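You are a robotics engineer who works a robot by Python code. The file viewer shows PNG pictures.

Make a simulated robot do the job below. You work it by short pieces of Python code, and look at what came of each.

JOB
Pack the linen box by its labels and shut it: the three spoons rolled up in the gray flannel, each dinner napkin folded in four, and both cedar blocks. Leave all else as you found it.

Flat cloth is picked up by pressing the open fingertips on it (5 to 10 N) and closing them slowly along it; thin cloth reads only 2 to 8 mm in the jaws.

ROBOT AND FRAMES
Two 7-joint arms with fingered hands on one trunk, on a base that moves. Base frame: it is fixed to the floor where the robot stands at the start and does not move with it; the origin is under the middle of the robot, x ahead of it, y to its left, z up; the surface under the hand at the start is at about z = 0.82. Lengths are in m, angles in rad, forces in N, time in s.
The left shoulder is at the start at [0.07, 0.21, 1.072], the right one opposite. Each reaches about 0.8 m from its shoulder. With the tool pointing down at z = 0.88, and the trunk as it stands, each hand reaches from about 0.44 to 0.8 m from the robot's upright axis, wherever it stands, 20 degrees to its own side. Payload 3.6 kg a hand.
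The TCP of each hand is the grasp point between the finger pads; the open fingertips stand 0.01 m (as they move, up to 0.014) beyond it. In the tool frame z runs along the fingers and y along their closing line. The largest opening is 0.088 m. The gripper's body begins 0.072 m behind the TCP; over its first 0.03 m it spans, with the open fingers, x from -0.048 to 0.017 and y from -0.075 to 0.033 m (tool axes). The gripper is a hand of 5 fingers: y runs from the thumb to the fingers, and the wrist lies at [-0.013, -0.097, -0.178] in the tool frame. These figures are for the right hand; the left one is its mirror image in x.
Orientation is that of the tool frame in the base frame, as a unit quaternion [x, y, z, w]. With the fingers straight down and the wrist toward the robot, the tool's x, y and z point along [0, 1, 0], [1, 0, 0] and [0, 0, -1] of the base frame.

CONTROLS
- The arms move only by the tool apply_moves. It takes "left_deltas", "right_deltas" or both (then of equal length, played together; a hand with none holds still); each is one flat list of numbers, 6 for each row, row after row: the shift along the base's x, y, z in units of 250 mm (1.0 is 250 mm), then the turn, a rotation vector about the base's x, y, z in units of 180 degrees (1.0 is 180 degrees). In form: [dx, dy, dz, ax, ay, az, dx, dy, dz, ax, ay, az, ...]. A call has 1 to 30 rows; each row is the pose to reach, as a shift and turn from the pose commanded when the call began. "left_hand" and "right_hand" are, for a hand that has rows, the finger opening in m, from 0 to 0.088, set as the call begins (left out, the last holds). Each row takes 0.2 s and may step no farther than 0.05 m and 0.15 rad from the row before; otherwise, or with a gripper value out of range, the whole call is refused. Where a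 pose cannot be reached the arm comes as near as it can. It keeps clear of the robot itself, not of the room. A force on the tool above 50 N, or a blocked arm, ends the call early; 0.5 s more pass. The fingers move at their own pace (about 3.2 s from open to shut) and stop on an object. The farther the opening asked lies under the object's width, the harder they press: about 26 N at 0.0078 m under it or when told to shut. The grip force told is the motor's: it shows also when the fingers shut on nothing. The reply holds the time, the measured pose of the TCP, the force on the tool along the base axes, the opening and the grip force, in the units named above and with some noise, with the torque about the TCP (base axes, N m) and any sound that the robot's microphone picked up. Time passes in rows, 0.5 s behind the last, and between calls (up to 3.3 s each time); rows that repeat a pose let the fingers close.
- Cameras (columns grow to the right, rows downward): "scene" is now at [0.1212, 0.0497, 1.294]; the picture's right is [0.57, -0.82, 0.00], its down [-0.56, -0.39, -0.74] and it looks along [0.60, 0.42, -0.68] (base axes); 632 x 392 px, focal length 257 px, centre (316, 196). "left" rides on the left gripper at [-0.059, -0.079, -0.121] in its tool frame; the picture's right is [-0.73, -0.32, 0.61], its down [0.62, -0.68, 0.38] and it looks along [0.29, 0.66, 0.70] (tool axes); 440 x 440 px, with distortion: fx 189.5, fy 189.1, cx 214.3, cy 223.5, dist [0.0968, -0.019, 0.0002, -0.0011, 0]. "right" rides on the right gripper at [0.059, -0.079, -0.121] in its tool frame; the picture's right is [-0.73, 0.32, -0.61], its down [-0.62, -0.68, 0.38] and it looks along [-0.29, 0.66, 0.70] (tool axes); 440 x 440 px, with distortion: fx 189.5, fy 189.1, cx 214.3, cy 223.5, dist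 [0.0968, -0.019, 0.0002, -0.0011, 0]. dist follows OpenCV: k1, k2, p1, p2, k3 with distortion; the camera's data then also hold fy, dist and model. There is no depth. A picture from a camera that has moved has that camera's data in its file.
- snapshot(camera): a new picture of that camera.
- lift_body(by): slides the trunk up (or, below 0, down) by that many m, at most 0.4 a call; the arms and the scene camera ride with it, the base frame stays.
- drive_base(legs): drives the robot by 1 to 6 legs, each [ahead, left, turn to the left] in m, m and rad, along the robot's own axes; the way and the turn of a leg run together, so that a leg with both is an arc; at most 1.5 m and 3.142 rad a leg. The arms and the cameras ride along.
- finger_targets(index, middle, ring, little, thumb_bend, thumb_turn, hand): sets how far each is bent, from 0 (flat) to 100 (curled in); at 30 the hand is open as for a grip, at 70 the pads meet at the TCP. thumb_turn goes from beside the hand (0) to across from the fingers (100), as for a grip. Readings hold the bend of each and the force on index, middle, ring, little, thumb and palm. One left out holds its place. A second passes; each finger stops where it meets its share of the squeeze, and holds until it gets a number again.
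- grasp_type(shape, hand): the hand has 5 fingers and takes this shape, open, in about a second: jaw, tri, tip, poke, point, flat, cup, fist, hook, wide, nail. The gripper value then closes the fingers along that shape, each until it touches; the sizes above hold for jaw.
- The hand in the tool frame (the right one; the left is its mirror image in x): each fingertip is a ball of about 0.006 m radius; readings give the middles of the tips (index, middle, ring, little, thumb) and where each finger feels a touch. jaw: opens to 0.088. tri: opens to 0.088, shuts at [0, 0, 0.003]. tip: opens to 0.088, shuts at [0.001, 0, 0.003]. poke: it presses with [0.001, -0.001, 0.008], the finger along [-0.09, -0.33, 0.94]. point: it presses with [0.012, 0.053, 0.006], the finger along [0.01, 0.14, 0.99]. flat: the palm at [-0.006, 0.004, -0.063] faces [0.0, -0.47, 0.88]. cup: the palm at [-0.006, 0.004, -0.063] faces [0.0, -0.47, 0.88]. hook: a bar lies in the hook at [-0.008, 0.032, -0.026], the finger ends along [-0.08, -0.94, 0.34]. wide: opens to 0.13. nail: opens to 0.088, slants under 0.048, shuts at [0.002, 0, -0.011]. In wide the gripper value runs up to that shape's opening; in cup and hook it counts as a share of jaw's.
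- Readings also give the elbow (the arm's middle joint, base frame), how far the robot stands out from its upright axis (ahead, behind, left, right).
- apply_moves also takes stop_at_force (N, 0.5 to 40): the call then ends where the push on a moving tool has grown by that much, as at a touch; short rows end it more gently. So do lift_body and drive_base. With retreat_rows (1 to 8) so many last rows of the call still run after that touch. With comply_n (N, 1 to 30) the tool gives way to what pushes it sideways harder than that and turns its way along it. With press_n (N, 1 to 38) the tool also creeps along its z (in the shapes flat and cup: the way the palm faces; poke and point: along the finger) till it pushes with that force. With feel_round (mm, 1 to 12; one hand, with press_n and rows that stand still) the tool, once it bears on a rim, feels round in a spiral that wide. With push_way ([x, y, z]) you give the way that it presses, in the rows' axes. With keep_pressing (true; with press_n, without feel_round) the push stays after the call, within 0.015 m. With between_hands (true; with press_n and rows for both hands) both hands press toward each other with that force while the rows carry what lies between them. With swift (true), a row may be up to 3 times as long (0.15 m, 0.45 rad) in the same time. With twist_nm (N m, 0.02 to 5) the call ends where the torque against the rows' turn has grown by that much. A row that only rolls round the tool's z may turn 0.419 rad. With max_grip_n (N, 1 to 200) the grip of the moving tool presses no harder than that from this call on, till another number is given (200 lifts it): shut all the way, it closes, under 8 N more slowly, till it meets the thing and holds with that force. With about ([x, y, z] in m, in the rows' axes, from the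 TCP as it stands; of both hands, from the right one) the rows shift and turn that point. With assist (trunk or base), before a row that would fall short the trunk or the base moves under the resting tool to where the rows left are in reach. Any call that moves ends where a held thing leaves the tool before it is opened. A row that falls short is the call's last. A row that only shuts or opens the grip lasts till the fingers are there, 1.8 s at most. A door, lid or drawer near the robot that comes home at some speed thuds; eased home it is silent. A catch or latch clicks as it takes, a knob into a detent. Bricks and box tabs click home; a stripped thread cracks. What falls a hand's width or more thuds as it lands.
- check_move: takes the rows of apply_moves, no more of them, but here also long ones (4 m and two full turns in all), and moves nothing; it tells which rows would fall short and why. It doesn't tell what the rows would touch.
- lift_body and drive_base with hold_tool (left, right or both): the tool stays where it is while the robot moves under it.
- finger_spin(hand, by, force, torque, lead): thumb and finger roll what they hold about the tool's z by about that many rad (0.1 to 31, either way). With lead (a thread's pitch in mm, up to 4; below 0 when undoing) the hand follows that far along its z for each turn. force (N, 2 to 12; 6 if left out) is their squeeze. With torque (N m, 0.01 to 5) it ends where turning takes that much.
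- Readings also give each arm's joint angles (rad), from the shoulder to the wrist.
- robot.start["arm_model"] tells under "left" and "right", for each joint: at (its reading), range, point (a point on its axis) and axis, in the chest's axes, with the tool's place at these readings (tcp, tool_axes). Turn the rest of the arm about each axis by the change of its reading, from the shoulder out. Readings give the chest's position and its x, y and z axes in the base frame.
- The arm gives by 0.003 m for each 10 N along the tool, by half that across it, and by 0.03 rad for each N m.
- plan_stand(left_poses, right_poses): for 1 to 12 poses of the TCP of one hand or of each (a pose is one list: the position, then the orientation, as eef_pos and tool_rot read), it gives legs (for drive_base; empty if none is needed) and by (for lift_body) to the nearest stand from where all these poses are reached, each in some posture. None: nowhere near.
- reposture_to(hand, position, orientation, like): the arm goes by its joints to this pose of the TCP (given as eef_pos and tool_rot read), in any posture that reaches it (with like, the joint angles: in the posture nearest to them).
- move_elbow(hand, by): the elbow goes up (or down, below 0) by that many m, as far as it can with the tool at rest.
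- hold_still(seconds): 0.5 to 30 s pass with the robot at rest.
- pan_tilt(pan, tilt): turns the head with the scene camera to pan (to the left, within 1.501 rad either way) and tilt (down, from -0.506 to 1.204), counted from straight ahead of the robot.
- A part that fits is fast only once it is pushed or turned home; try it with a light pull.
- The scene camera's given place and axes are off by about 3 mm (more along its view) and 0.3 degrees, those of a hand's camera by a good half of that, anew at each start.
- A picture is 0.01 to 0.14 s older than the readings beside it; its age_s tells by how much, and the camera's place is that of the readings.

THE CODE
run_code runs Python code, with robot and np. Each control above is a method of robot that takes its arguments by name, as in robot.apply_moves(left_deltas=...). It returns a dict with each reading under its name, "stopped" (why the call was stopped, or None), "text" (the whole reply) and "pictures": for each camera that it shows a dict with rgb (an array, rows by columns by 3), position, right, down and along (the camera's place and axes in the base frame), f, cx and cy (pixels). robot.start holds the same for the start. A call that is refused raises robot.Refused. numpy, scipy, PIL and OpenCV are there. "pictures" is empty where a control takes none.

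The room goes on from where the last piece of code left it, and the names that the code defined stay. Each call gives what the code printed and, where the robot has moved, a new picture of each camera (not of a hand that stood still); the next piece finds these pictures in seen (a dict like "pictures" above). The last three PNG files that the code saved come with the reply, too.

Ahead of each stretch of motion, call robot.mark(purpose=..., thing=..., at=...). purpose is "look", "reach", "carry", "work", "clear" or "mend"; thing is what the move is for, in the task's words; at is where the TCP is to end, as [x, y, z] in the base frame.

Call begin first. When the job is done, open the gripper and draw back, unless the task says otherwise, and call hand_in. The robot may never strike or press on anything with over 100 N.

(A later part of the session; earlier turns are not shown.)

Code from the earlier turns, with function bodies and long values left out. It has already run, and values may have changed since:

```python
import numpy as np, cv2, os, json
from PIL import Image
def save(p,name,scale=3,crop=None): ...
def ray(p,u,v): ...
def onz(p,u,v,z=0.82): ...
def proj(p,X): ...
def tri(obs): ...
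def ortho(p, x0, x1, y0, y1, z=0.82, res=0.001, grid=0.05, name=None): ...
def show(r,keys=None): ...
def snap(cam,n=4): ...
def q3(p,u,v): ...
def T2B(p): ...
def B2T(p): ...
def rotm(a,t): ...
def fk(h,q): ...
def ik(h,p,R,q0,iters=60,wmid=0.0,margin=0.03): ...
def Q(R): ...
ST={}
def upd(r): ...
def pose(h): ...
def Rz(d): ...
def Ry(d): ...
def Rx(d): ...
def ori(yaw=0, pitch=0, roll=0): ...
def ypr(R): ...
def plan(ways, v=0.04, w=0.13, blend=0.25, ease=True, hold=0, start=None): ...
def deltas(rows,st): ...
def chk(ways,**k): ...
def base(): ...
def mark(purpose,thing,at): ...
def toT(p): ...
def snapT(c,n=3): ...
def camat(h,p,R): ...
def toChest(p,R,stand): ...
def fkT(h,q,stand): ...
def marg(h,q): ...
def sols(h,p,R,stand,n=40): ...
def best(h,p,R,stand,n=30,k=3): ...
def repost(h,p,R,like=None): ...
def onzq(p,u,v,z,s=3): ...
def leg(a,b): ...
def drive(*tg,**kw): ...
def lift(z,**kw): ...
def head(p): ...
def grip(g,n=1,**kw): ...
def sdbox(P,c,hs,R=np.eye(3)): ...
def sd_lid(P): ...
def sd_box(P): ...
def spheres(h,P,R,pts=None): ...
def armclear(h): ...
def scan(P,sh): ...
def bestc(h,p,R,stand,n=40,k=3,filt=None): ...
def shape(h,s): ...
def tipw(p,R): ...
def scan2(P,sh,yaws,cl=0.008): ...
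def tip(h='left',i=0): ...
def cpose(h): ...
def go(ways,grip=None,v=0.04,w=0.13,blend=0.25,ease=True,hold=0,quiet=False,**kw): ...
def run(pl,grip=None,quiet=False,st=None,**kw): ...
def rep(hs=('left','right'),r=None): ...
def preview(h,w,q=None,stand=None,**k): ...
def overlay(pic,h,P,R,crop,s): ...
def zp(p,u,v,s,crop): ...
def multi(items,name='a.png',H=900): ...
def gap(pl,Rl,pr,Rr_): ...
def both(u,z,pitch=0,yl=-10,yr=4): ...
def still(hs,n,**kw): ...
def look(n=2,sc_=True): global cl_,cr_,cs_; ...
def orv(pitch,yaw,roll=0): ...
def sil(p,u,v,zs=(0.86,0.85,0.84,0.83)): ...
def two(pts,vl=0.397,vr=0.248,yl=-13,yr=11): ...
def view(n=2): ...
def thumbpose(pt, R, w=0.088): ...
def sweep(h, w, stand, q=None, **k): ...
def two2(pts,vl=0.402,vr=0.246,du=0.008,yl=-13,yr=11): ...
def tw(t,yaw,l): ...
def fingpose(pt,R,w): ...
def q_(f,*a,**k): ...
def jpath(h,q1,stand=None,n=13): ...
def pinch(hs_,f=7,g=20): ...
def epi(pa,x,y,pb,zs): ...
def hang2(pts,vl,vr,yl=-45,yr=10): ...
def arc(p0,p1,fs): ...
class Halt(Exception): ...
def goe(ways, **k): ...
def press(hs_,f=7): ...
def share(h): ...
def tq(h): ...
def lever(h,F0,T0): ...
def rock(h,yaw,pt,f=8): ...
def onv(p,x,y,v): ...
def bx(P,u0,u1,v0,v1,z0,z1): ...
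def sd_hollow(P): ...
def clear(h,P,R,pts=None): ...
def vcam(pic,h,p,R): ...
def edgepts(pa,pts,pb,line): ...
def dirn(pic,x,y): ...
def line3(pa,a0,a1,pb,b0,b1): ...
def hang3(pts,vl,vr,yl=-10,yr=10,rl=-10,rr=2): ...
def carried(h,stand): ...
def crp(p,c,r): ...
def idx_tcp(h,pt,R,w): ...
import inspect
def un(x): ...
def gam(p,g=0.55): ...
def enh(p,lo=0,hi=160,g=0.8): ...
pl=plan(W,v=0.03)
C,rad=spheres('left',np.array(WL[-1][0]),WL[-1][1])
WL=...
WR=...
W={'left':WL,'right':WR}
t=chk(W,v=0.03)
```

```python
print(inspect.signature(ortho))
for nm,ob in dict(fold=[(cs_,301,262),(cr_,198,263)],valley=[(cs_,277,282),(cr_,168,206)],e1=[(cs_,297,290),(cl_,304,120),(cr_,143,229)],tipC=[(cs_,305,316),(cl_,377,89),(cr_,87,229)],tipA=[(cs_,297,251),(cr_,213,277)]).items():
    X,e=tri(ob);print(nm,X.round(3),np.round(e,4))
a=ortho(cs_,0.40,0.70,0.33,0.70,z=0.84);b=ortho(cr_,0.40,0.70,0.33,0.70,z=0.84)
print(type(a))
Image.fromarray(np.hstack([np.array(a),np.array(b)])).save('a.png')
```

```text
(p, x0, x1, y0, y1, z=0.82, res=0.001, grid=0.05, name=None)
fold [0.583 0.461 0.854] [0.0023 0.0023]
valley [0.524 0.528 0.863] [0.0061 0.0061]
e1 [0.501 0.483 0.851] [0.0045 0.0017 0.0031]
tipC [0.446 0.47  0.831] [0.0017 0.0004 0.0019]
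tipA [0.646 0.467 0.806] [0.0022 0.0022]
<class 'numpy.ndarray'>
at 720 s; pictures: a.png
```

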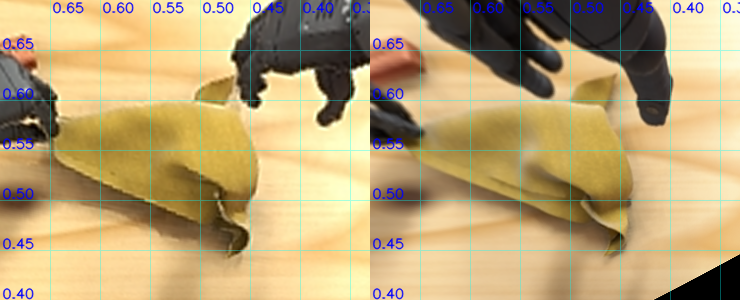

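```python
Rp=ori(82,0,0)
pl_,Rl_=pose('left')
W={'right':[((0.54,0.51,0.90),Rp),((0.545,0.53,0.865),Rp),((0.545,0.53,0.838),Rp)],'left':[(pl_,Rl_),(pl_+[0,-0.003,-0.003],Rl_),(pl_+[0,-0.008,-0.008],Rl_)]}
t=chk(W,v=0.025);print(gap(W['left'][-1][0],Rl_,(0.545,0.53,0.83),Rp))
mark('mend','yellow dinner napkin',(0.545,0.53,0.83))
r=goe(W,v=[0.035,0.02,0.012])
look(2)
c=(0.545,0.55,0.83)
multi([(cs_,crp(cs_,c,60),5),(cl_,(180,80,400,300),2.7)],'a.png')
```

```text
every row is in reach
left fingertips at the last pose, as now bent (base frame): [[0.485, 0.69, 0.845], [0.492, 0.699, 0.844], [0.499, 0.711, 0.847], [0.507, 0.719, 0.857], [0.48, 0.699, 0.842]]
right fingertips at the last pose, as now bent (base frame): [[0.477, 0.618, 0.835], [0.492, 0.617, 0.835], [0.505, 0.617, 0.838], [0.518, 0.619, 0.849], [0.481, 0.559, 0.835]]
0.04255829086268256
t 722.7 stopped None 
right [0.5446 0.5309 0.8378] ypr [81.9 -0.1 -0.1] F [0.5 0.1 2.3] w 0.0452 gf 0.0 ff [0.1, 0.0, 0.0, 0.0, 0.0, 0.1] q [0.68, 0.39, -1.2, 1.53, 1.07, -0.91, -0.52] el [0.37 0.2  1.06]
left [0.5572 0.6366 0.8478] ypr [-57.9 -18.    0.2] F [0.  0.9 0.5] w 0.0 gf 11.9 ff [0.0, 0.0, 0.0, 0.0, 0.0, 0.0] q [1.04, 0.95, -1.88, 1.72, 0.6, 0.04, 0.44] el [0.34 0.94 1.17]
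at 723 s; pictures: scene, right, left, a.png
```

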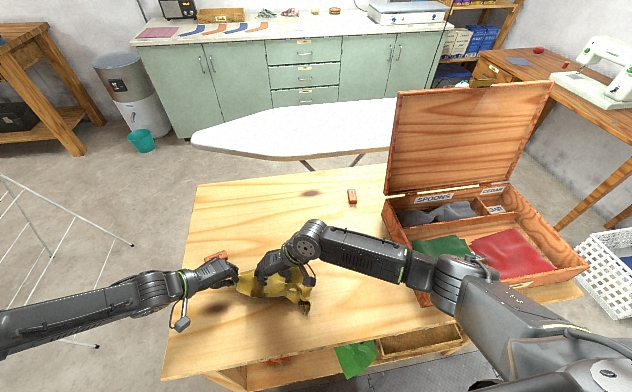

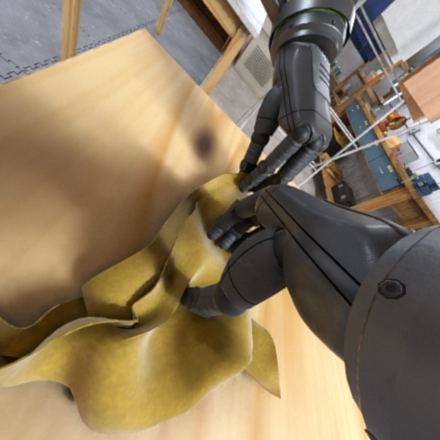

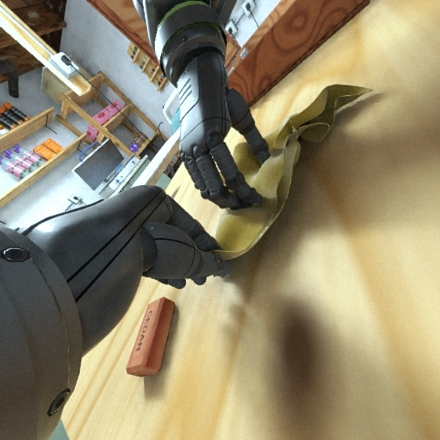

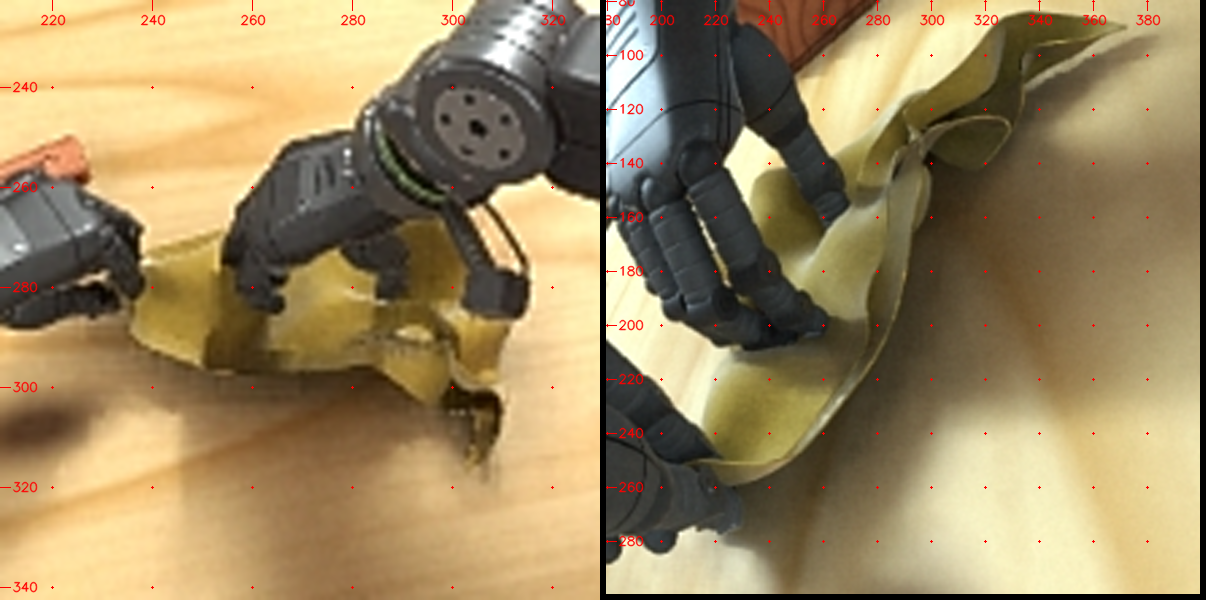

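```python
mark('mend','yellow dinner napkin',(0.545,0.53,0.865))
r=pinch('right',4,15)
p,R=pose('right')
r=go({'right':[(p+[0,0.008,0.035],R)]},v=0.012,stop_at_force=8)
look(3)
c=(0.545,0.55,0.83)
multi([(cs_,crp(cs_,c,60),5),(cl_,(180,80,400,300),2.7)],'a.png')
multi([(cr_,(20,150,320,420),3)],'b.png')
```

```text
t 724.8 stopped None 
right [0.5448 0.5303 0.8363] ypr [81.9 -0.1 -0.1] F [0.4 0.4 2.4] w 0.0449 gf 0.1 ff [0.0, 0.0, 0.1, 0.0, 0.0, 0.1] q [0.68, 0.39, -1.2, 1.52, 1.07, -0.9, -0.53] el [0.37 0.2  1.05]
t 727.8 stopped None 
right [0.5451 0.5318 0.8382] ypr [81.9 -0.2 -0.1] F [1.5 2.8 4.8] w 0.0037 gf 15.1 ff [0.0, 0.0, 0.0, 0.1, 0.0, 0.0] q [0.68, 0.39, -1.2, 1.52, 1.07, -0.9, -0.53] el [0.37 0.2  1.06]
t 729.9 stopped None 
right [0.545  0.5399 0.8732] ypr [81.9 -0.  -0.1] F [ 1.   1.4 -0.1] w 0.0029 gf 15.2 ff [0.0, 0.1, 0.1, 0.0, 0.1, 0.1] q [0.72, 0.39, -1.18, 1.61, 1.06, -0.98, -0.44] el [0.38 0.2  1.06]
at 730 s; pictures: scene, right, a.png, b.png
```

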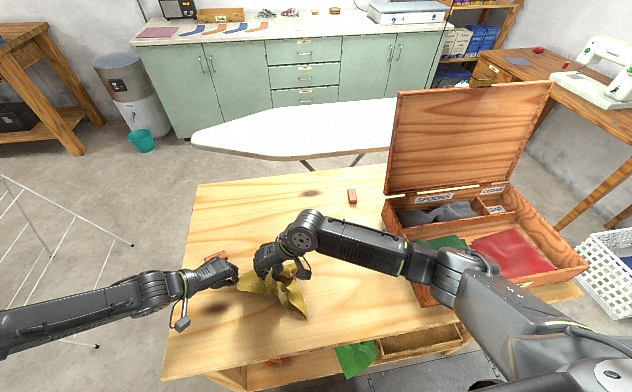

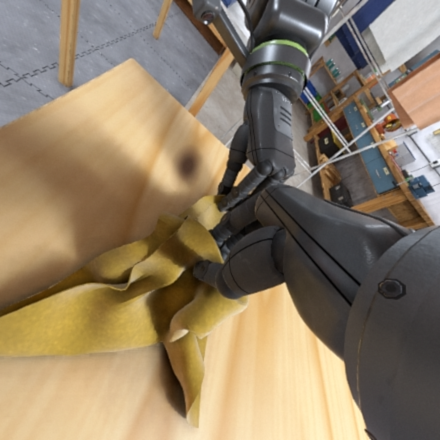

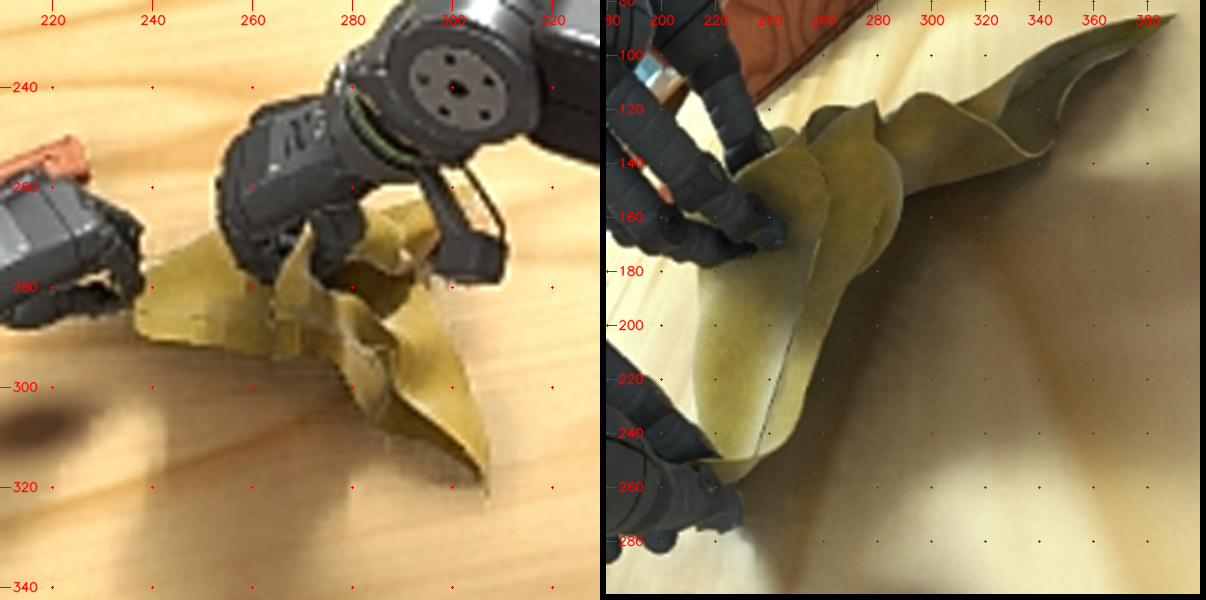

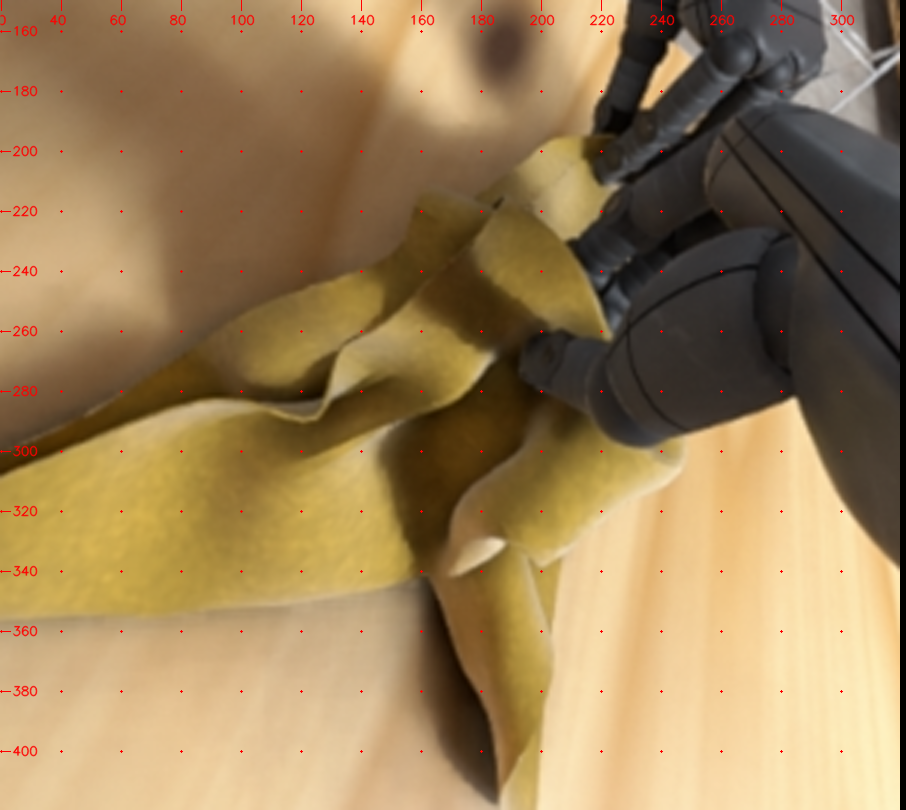

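```python
mark('mend','yellow dinner napkin',(0.543,0.52,0.875))
r=grip({'left':0},n=1,max_grip_n=5)
p,R=pose('right');F0=B2T(ST['right_ft_force']).copy();FL0=B2T(ST['left_ft_force']).copy()
r=go({'right':[(p+[-0.001,-0.012,0.002],R)]},v=0.004,hold=1)
print(B2T(ST['right_ft_force'])-F0,B2T(ST['left_ft_force'])-FL0,ST['left_finger_force'],ST['right_finger_force'])
look(3)
c=(0.55,0.59,0.84)
multi([(cs_,crp(cs_,c,35),8),(cl_,(190,120,330,280),4.5)],'a.png')
```

```text
t 730.7 stopped None 
left [0.5577 0.6365 0.8473] ypr [-57.9 -18.    0.2] F [ 0.1 -0.6  0.6] w 0.0 gf 5.9 ff [0.0, 0.0, 0.0, 0.0, 0.0, 0.0] q [1.04, 0.95, -1.88, 1.72, 0.61, 0.04, 0.44] el [0.34 0.94 1.17]
t 732.2 stopped None 
right [0.5438 0.5291 0.8749] ypr [81.9 -0.2 -0.1] F [ 1.5  5.5 -0.9] w 0.0027 gf 15.2 ff [0.0, 0.0, 0.1, 0.1, 0.0, 0.0] q [0.71, 0.42, -1.18, 1.64, 1.07, -0.98, -0.45] el [0.38 0.19 1.06]
[ 0.7169  3.6423 -0.6   ] [-0.2315 -3.7982  1.    ] 5.0 15.2
at 732 s; pictures: scene, right, a.png
```

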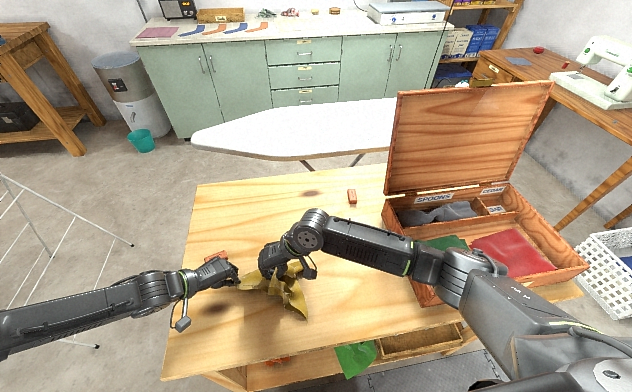

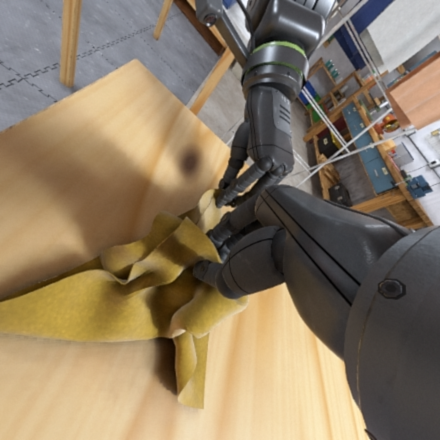

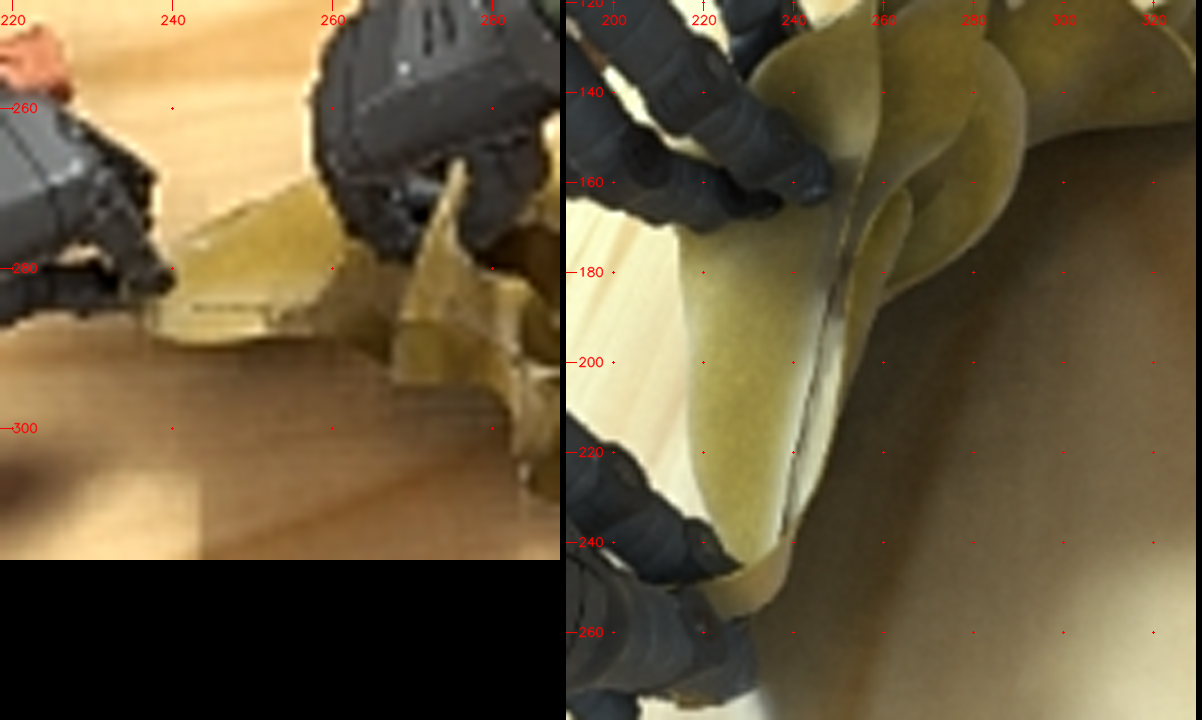

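```python
print(np.round(ST['left_fingertips'],4),ST['left_grip_width'],ST['left_bend'])
r=upd(robot.hold_still(seconds=0.5));print(np.round(ST['left_fingertips'],4),ST['left_grip_width'],ST['left_bend'],B2T(ST['left_ft_force']),B2T(ST['right_ft_force']))
look(6)
multi([(gam(cl_,0.6),(195,190,265,285),9),(gam(cr_,0.6),(180,160,250,240),9)],'a.png')
```

```text
[[-0.0071  0.0058  0.005 ]
 [ 0.0102  0.0006  0.0042]
 [ 0.0232 -0.0015  0.    ]
 [ 0.0346  0.0006 -0.0095]
 [-0.0005 -0.0048  0.0044]] 0.0 [65.0, 71.0, 72.0, 72.0, 24.0, 100.0]
[[-0.006   0.0061  0.0046]
 [ 0.0102  0.0006  0.0042]
 [ 0.0232 -0.0015  0.    ]
 [ 0.0346  0.0006 -0.0095]
 [-0.0016 -0.0037  0.0037]] 0.0 [65.0, 71.0, 72.0, 72.0, 32.0, 100.0] [-0.1547 -4.0082  1.2   ] [ 1.2955  5.1867 -0.9   ]
at 733 s; pictures: scene, a.png
```

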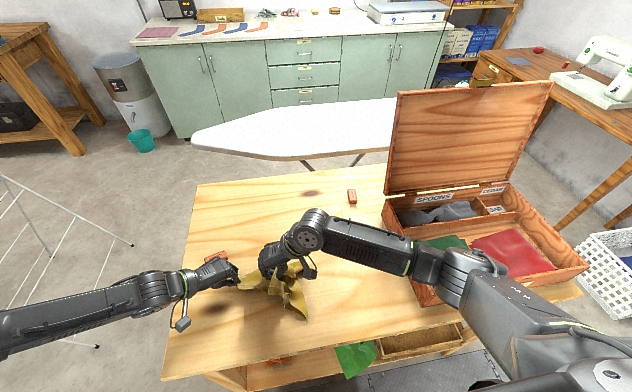

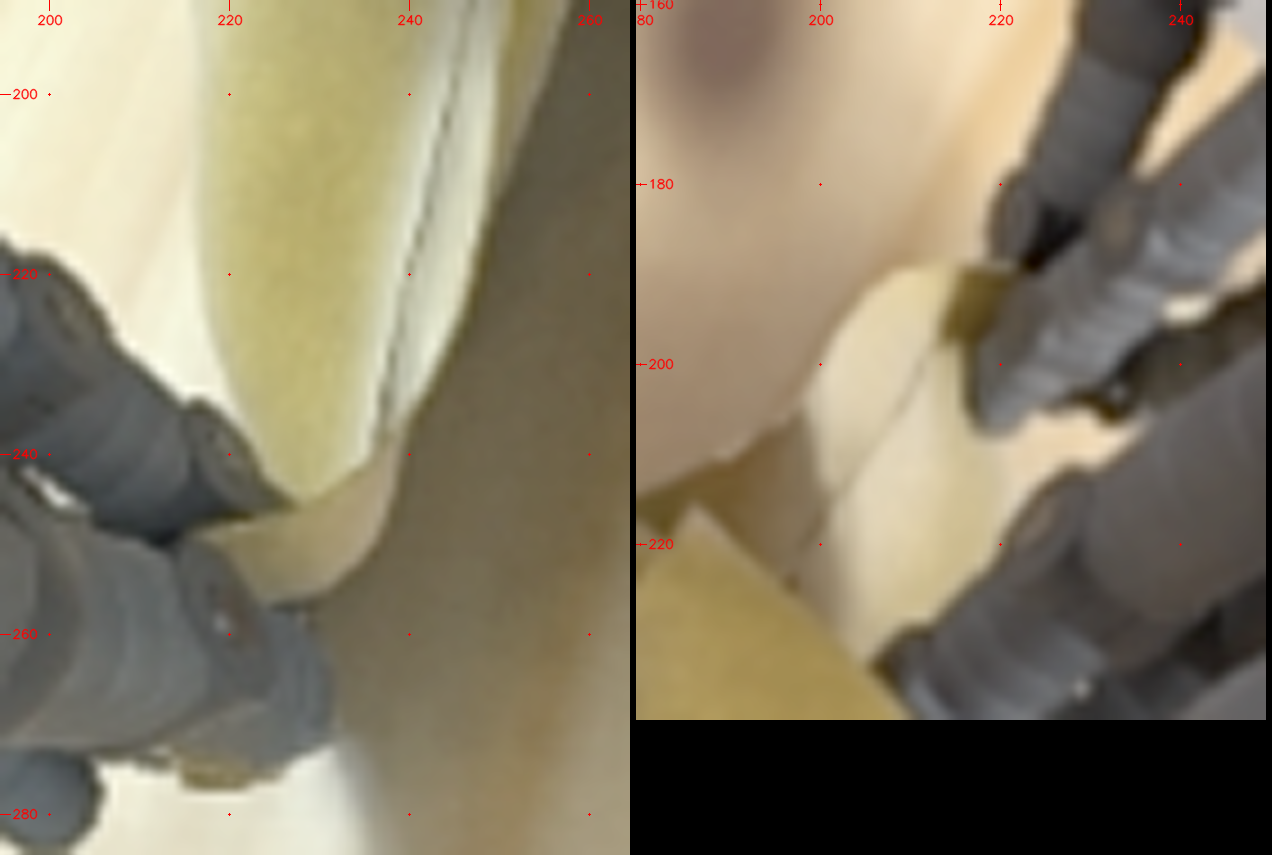

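```python
p,R=cpose('right')
mark('mend','yellow dinner napkin',p+[-0.001,-0.008,0.0])
r=go({'right':[(p+[-0.001,-0.008,0.0],R)]},v=0.004,hold=1)
print(B2T(ST['right_ft_force'])-F0,B2T(ST['left_ft_force'])-FL0,ST['left_finger_force'],ST['right_finger_force'])
print(np.round(ST['left_fingertips'],4),ST['left_grip_width'],ST['left_bend'])
look(4)
multi([(gam(cl_,0.6),(185,130,305,290),5),(gam(cr_,0.6),(150,150,260,260),6)],'a.png')
```

```text
t 734.5 stopped None 
right [0.543  0.5219 0.8756] ypr [81.9 -0.3  0. ] F [ 1.2  8.  -1.5] w 0.0014 gf 15.0 ff [0.1, 0.0, 0.0, 0.0, 0.0, 0.1] q [0.71, 0.44, -1.17, 1.66, 1.08, -0.98, -0.46] el [0.38 0.18 1.07]
[ 0.4038  6.1941 -1.2   ] [-0.6566 -5.7627  1.1   ] 4.5 15.0
[[-0.0067  0.0083  0.0051]
 [ 0.0105  0.0007  0.0054]
 [ 0.0232 -0.0015  0.    ]
 [ 0.0346  0.0006 -0.0095]
 [-0.0009 -0.0032  0.0041]] 0.0 [63.0, 71.0, 72.0, 72.0, 32.0, 100.0]
at 735 s; pictures: scene, right, a.png
```

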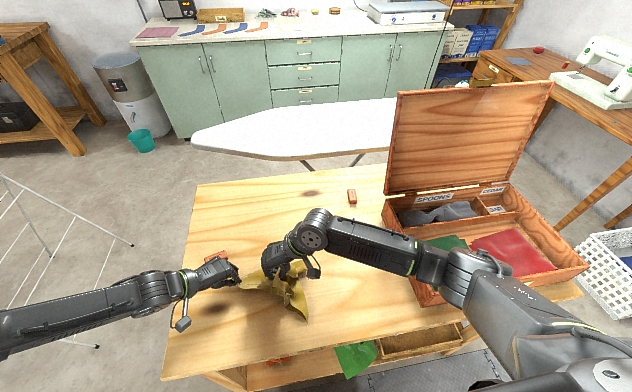

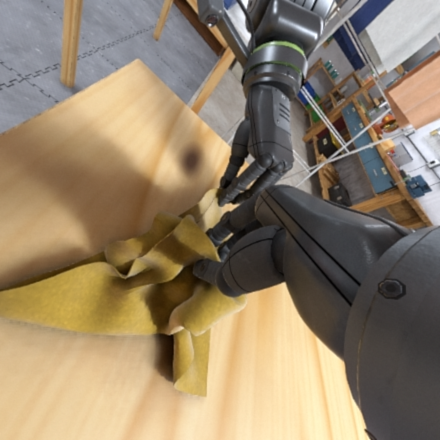

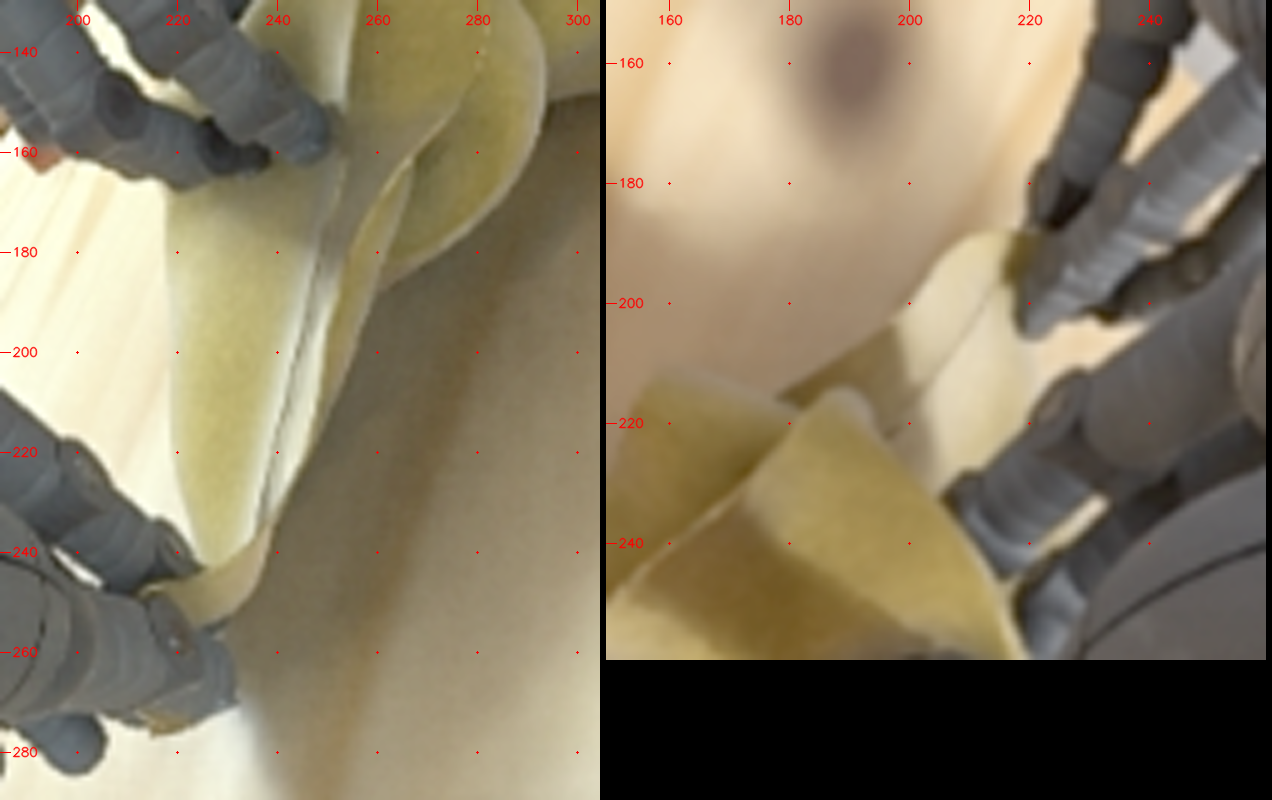

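```python
r=run({'left':[cpose('left')]*2},grip={'left':0},st={'left':cpose('left')},max_grip_n=3)
print(B2T(ST['right_ft_force'])-F0,B2T(ST['left_ft_force'])-FL0,ST['left_finger_force'],ST['right_finger_force'])
print(np.round(ST['left_fingertips'],4),ST['left_grip_width'],ST['left_bend'])
look(4)
multi([(gam(cl_,0.6),(185,130,305,290),5),(gam(cr_,0.6),(150,150,260,260),6)],'a.png')
```

```text
t 735.3 stopped None 
left [0.5573 0.6344 0.8478] ypr [-57.9 -18.2  -0. ] F [-0.5 -6.3  1.7] w 0.0 gf 2.7 ff [0.0, 0.0, 0.1, 0.1, 0.0, 0.0] q [1.04, 0.94, -1.88, 1.72, 0.61, 0.04, 0.44] el [0.34 0.94 1.17]
[ 0.8012  6.1488 -1.1   ] [-0.6453 -5.6634  1.1   ] 2.7 14.6
[[-0.0067  0.0083  0.0051]
 [ 0.0105  0.0007  0.0054]
 [ 0.0232 -0.0015  0.    ]
 [ 0.0346  0.0006 -0.0095]
 [-0.0019 -0.0044  0.0042]] 0.0 [63.0, 71.0, 72.0, 72.0, 32.0, 100.0]
at 735 s; pictures: scene, a.png
```

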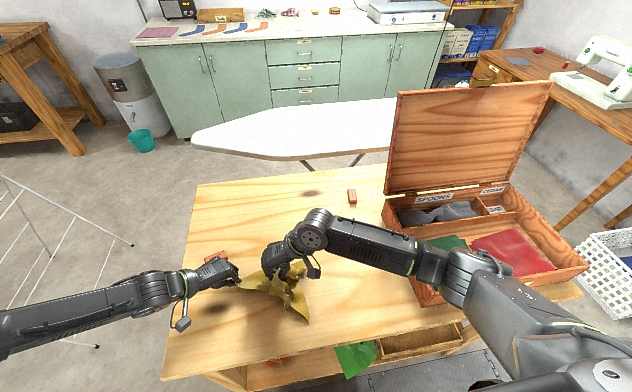

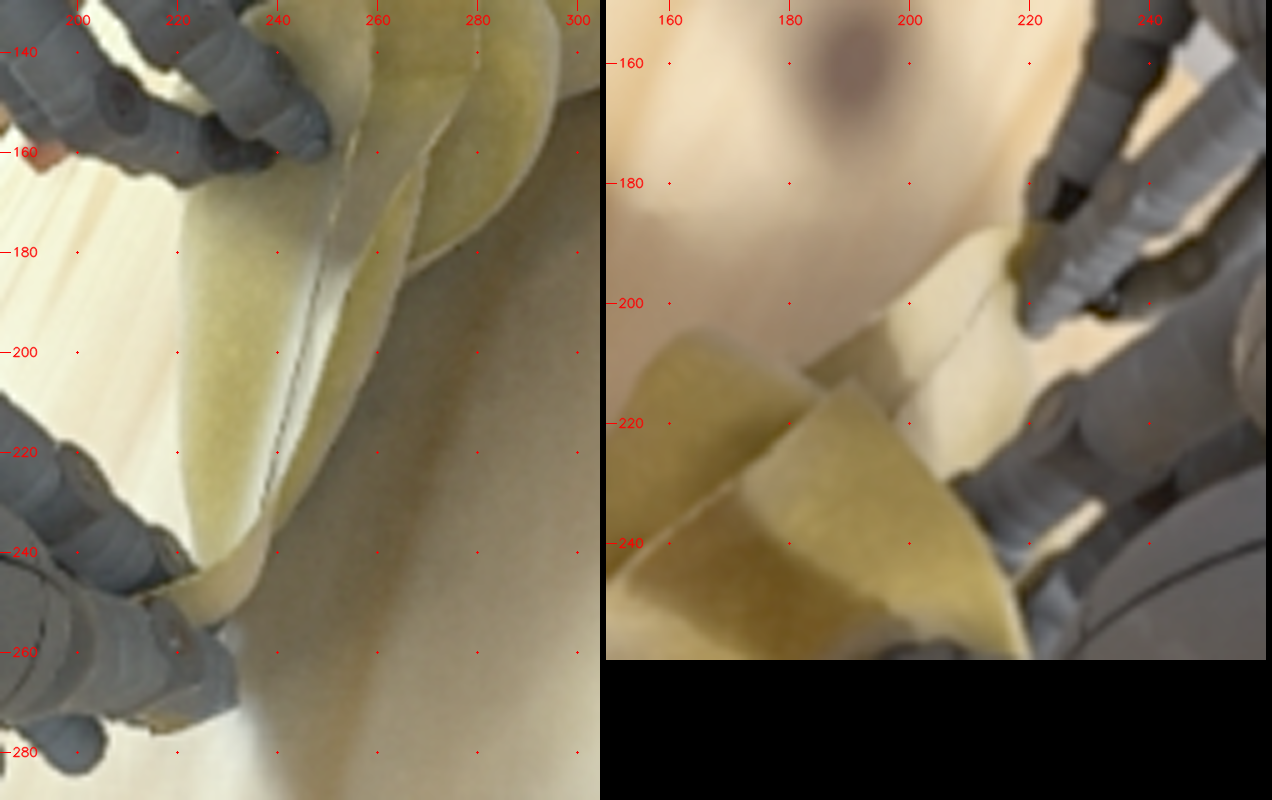

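```python
pl_,Rl_=cpose('left');pr_,Rr_=cpose('right')
WL=[(pl_+[0,0.002,0.002],Rl_),((0.545,0.665,0.885),ori(-48,-14,-12)),((0.525,0.665,0.925),ori(-22,-6,-38)),((0.51,0.62,0.95),ori(5,0,-62))]
WR=[(pr_+[0,0.003,0.002],Rr_),((0.55,0.505,0.95),ori(76,0,0)),((0.57,0.475,1.06),ori(60,0,4)),((0.59,0.45,1.16),ori(45,0,8))]
W={'left':WL,'right':WR}
t=chk(W,v=[0.001,0.035,0.035,0.035])
for h in W: print(sweep(h,[pose(h)]+W[h],base()))
pl=plan(W);print([round(float(gap(a[0],a[1],b[0],b[1])),3) for a,b in zip(pl['left'],pl['right'])])
print(min((lambda C,rad:(np.linalg.norm(C-[0.64,0.697,0.831],axis=1)-rad).min())(*spheres('left',a[0],a[1])) for a in pl['left']))
```

```text
every row is in reach
left fingertips at the last pose, as now bent (base frame): [[0.446, 0.67, 0.952], [0.437, 0.676, 0.938], [0.432, 0.686, 0.929], [0.431, 0.7, 0.923], [0.433, 0.67, 0.949]]
right fingertips at the last pose, as now bent (base frame): [[0.535, 0.525, 1.156], [0.546, 0.51, 1.154], [0.554, 0.499, 1.155], [0.564, 0.49, 1.164], [0.528, 0.51, 1.158]]
(np.float64(0.0001), np.float64(0.33), np.float64(0.433), array([-0.05,  1.01, -0.62,  2.09,  0.79, -0.19,  1.21]))
(np.float64(0.0001), np.float64(0.03), np.float64(0.113), array([ 1.24,  0.65, -0.97,  1.95,  1.31, -1.38,  0.44]))
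[0.063, 0.089, 0.109, 0.126, 0.141, 0.158, 0.176, 0.192, 0.206, 0.22, 0.234, 0.248, 0.255]
0.08365791679121881
at 735 s; pictures: scene
```

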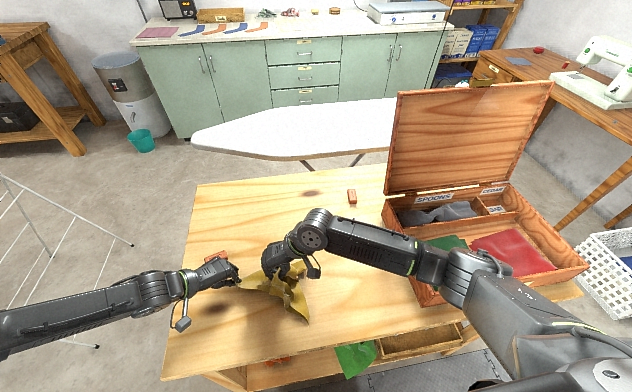

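```python
mark('mend','yellow dinner napkin',pl_+[0,0.012,0.012])
r=go({'left':[(pl_+[0,0.002,0.003],Rl_),(pl_+[0,0.012,0.012],Rl_)],'right':[(pr_+[0,0.004,0.002],Rr_),(pr_+[0,0.004,0.012],Rr_)]},grip={'left':0.04},v=0.005)
look(4)
c=(0.55,0.6,0.84)
multi([(gam(cl_,0.7),(170,90,340,290),4),(gam(cs_,0.7),crp(cs_,c,35),8)],'a.png')
```

```text
t 736.7 stopped None 
left [0.5578 0.6483 0.8592] ypr [-57.9 -18.    0.2] F [0.3 0.1 0.1] w 0.0397 gf 0.0 ff [0.0, 0.0, 0.0, 0.0, 0.0, 0.0] q [1.12, 0.98, -1.95, 1.75, 0.61, 0.06, 0.46] el [0.34 0.95 1.18]
right [0.5431 0.5241 0.8868] ypr [81.9 -0.  -0.1] F [ 0.7  0.2 -0.1] w 0.0 gf 15.6 ff [0.0, 0.0, 0.0, 0.1, 0.0, 0.0] q [0.72, 0.44, -1.16, 1.68, 1.08, -1.01, -0.43] el [0.38 0.18 1.07]
at 737 s; pictures: scene, right, left, a.png
```

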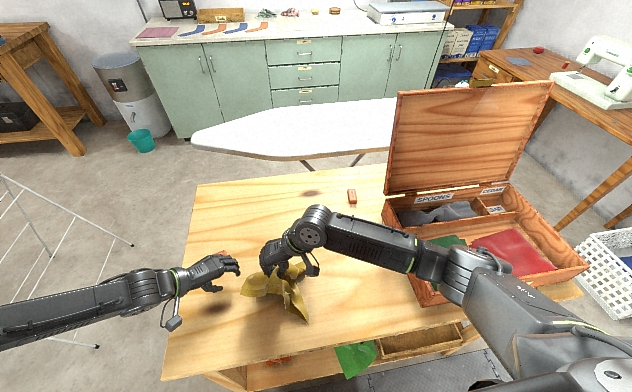

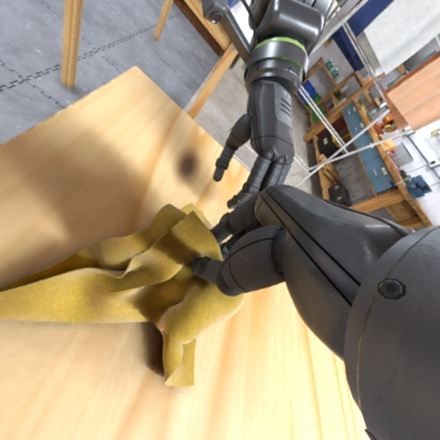

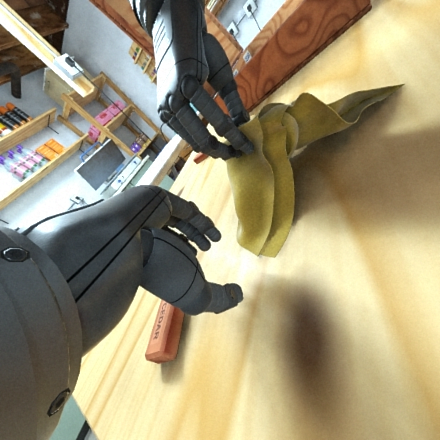

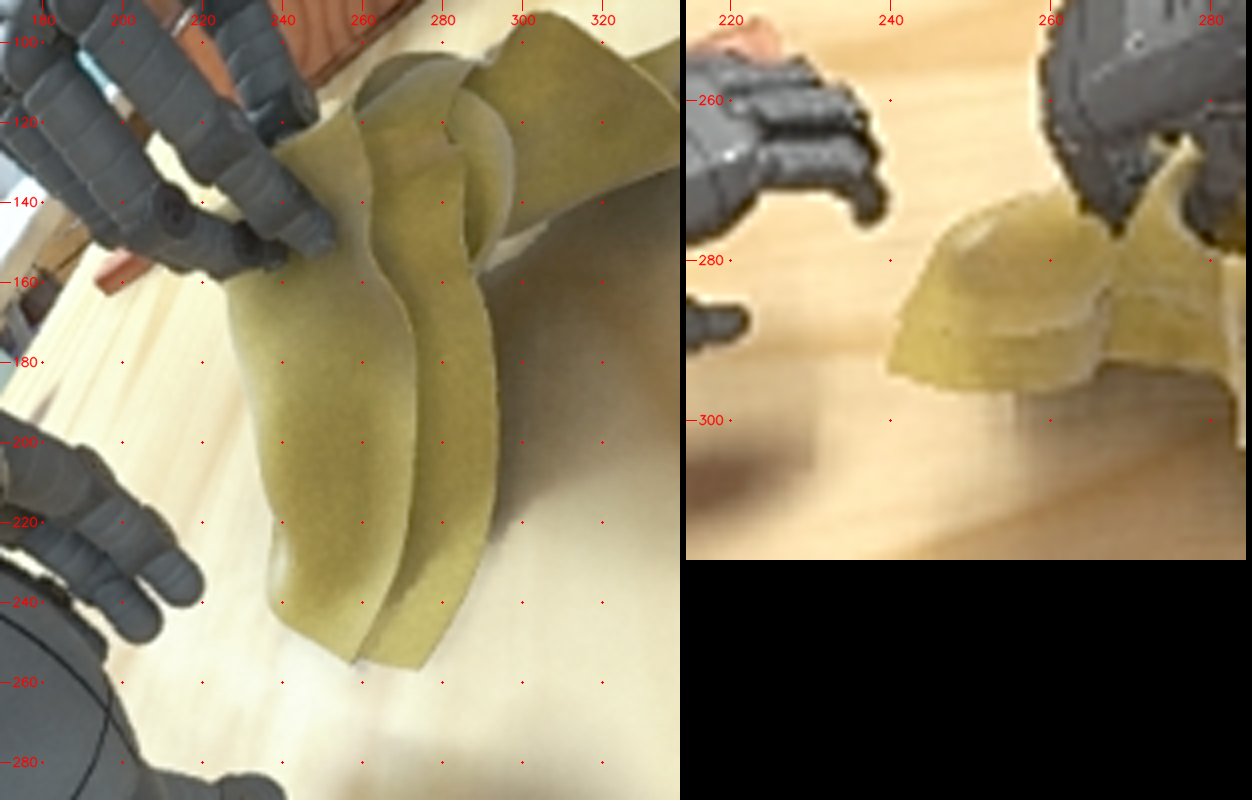

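```python
WL=[((0.545,0.665,0.885),ori(-48,-14,-12)),((0.525,0.665,0.925),ori(-22,-6,-38)),((0.51,0.62,0.95),ori(5,0,-62))]
WR=[((0.55,0.505,0.96),ori(76,0,0)),((0.57,0.475,1.07),ori(60,0,4)),((0.59,0.45,1.17),ori(45,0,8))]
W={'left':WL,'right':WR}
t=chk(W,v=0.03)
mark('mend','yellow dinner napkin',WR[-1][0])
r=go(W,v=0.03)
upd(robot.hold_still(seconds=1.0))
look(4)
c=(0.59,0.45,1.06)
multi([(gam(cs_,0.6),crp(cs_,c,70),5),(gam(cl_,0.6),crp(cl_,c,130),2.7)],'a.png')
multi([(gam(cr_,0.6),(60,170,300,410),3.6)],'b.png')
```

```text
every row is in reach
left fingertips at the last pose, as now bent (base frame): [[0.463, 0.674, 0.953], [0.461, 0.68, 0.941], [0.459, 0.689, 0.93], [0.458, 0.704, 0.923], [0.41, 0.667, 0.949]]
right fingertips at the last pose, as now bent (base frame): [[0.535, 0.525, 1.166], [0.545, 0.512, 1.165], [0.553, 0.5, 1.166], [0.563, 0.491, 1.175], [0.528, 0.512, 1.169]]
t 739.8 stopped None 
left [0.5101 0.6194 0.9503] ypr [  4.5  -0.6 -62. ] F [0.5 0.5 0.5] w 0.0397 gf 0.0 ff [0.0, 0.1, 0.0, 0.0, 0.0, 0.0] q [-0.07, 1.01, -0.62, 2.1, 0.7, -0.18, 1.27] el [0.18 0.96 1.1 ]
right [0.5903 0.4499 1.1701] ypr [45.2  0.1  8.2] F [ 0.3  0.3 -0.3] w 0.0 gf 15.3 ff [0.0, 0.0, 0.1, 0.0, 0.1, 0.1] q [1.46, 0.75, -1.23, 1.98, 1.43, -1.2, 0.5] el [0.42 0.1  1.26]
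at 742 s; pictures: scene, right, left, a.png, b.png
```

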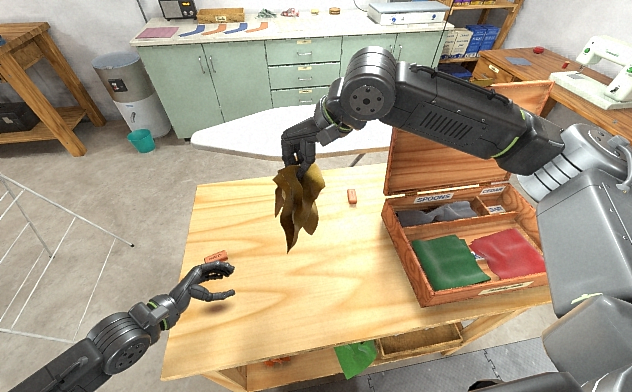

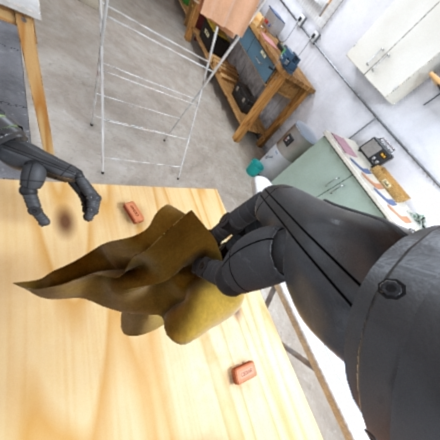

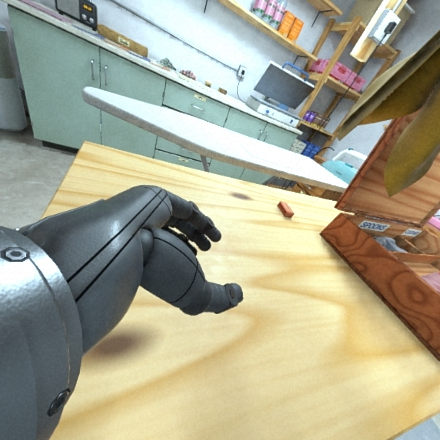

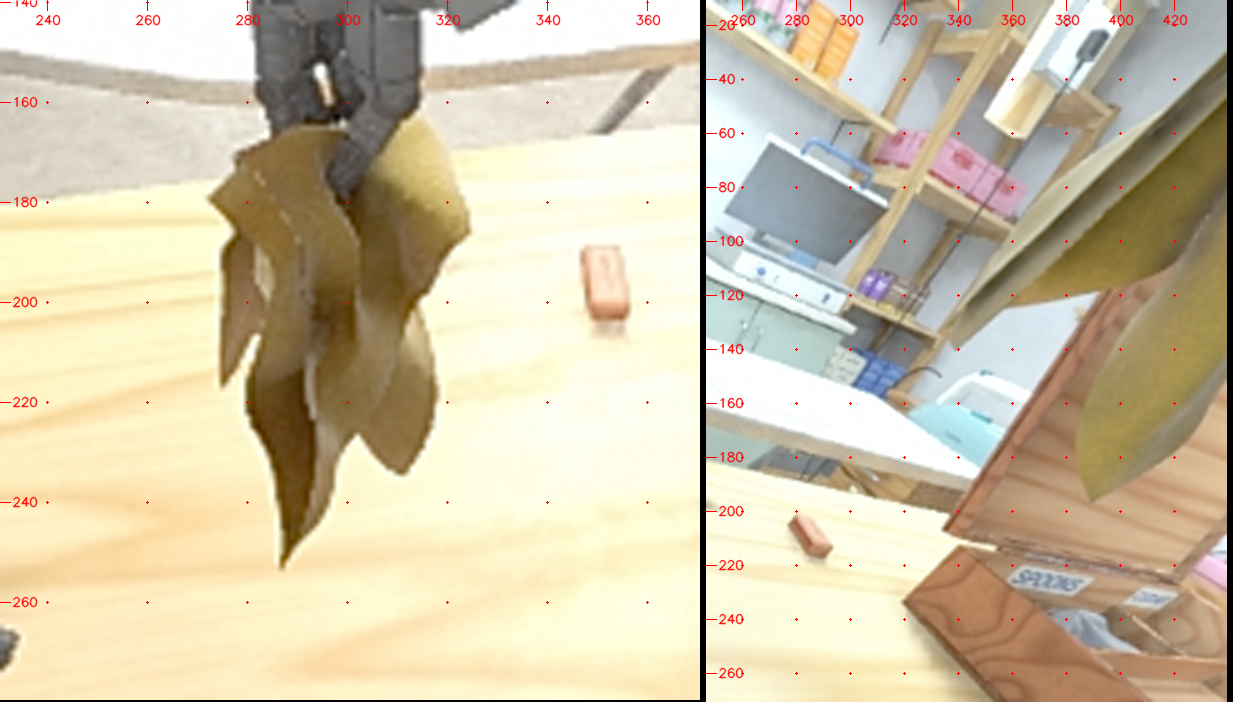

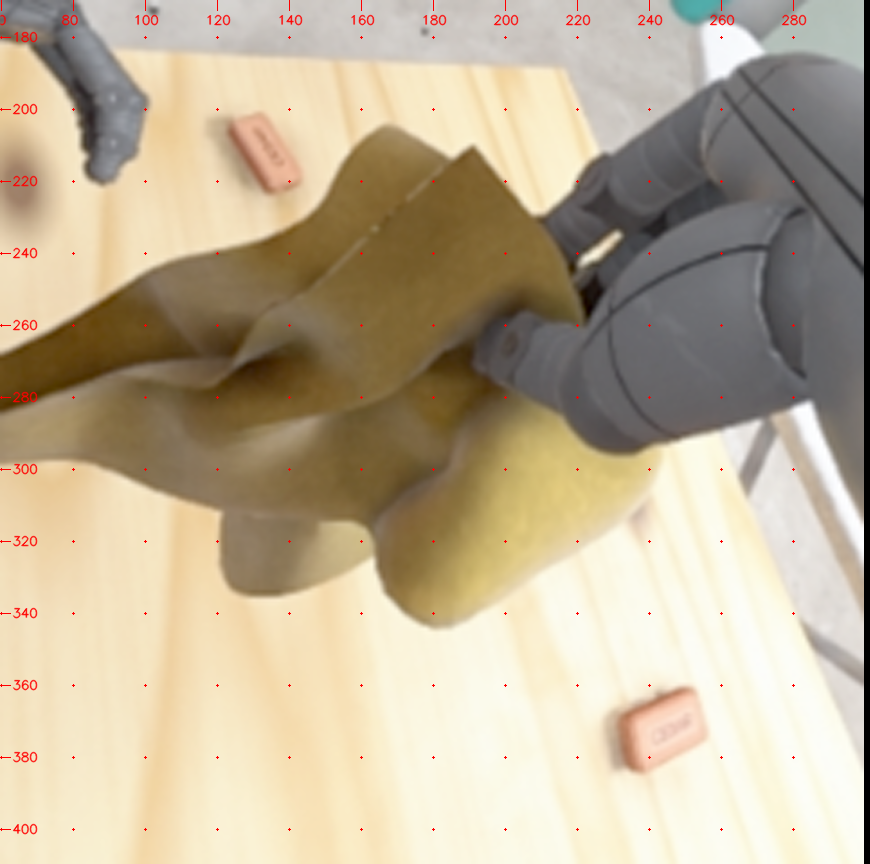

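```python
look(6)
X,e=tri([(cs_,287,253),(cl_,391,196),(cr_,14,283)]);print(X,e)
multi([(gam(cs_,0.5),(268,200,325,262),11),(gam(cl_,0.5),(370,110,440,205),7)],'a.png')
multi([(gam(cr_,0.45),(0,225,140,325),9)],'b.png')
for c_ in (cs_,cl_,cr_): print(c_['position'].round(3))
```

```text
[0.4926 0.501  1.0414] [0.012837494365468206, 0.020713114191253153, 0.02511831984011967]
[0.238 0.482 1.493]
[0.423 0.691 1.058]
[0.506 0.424 1.299]
at 745 s; pictures: a.png, b.png
```

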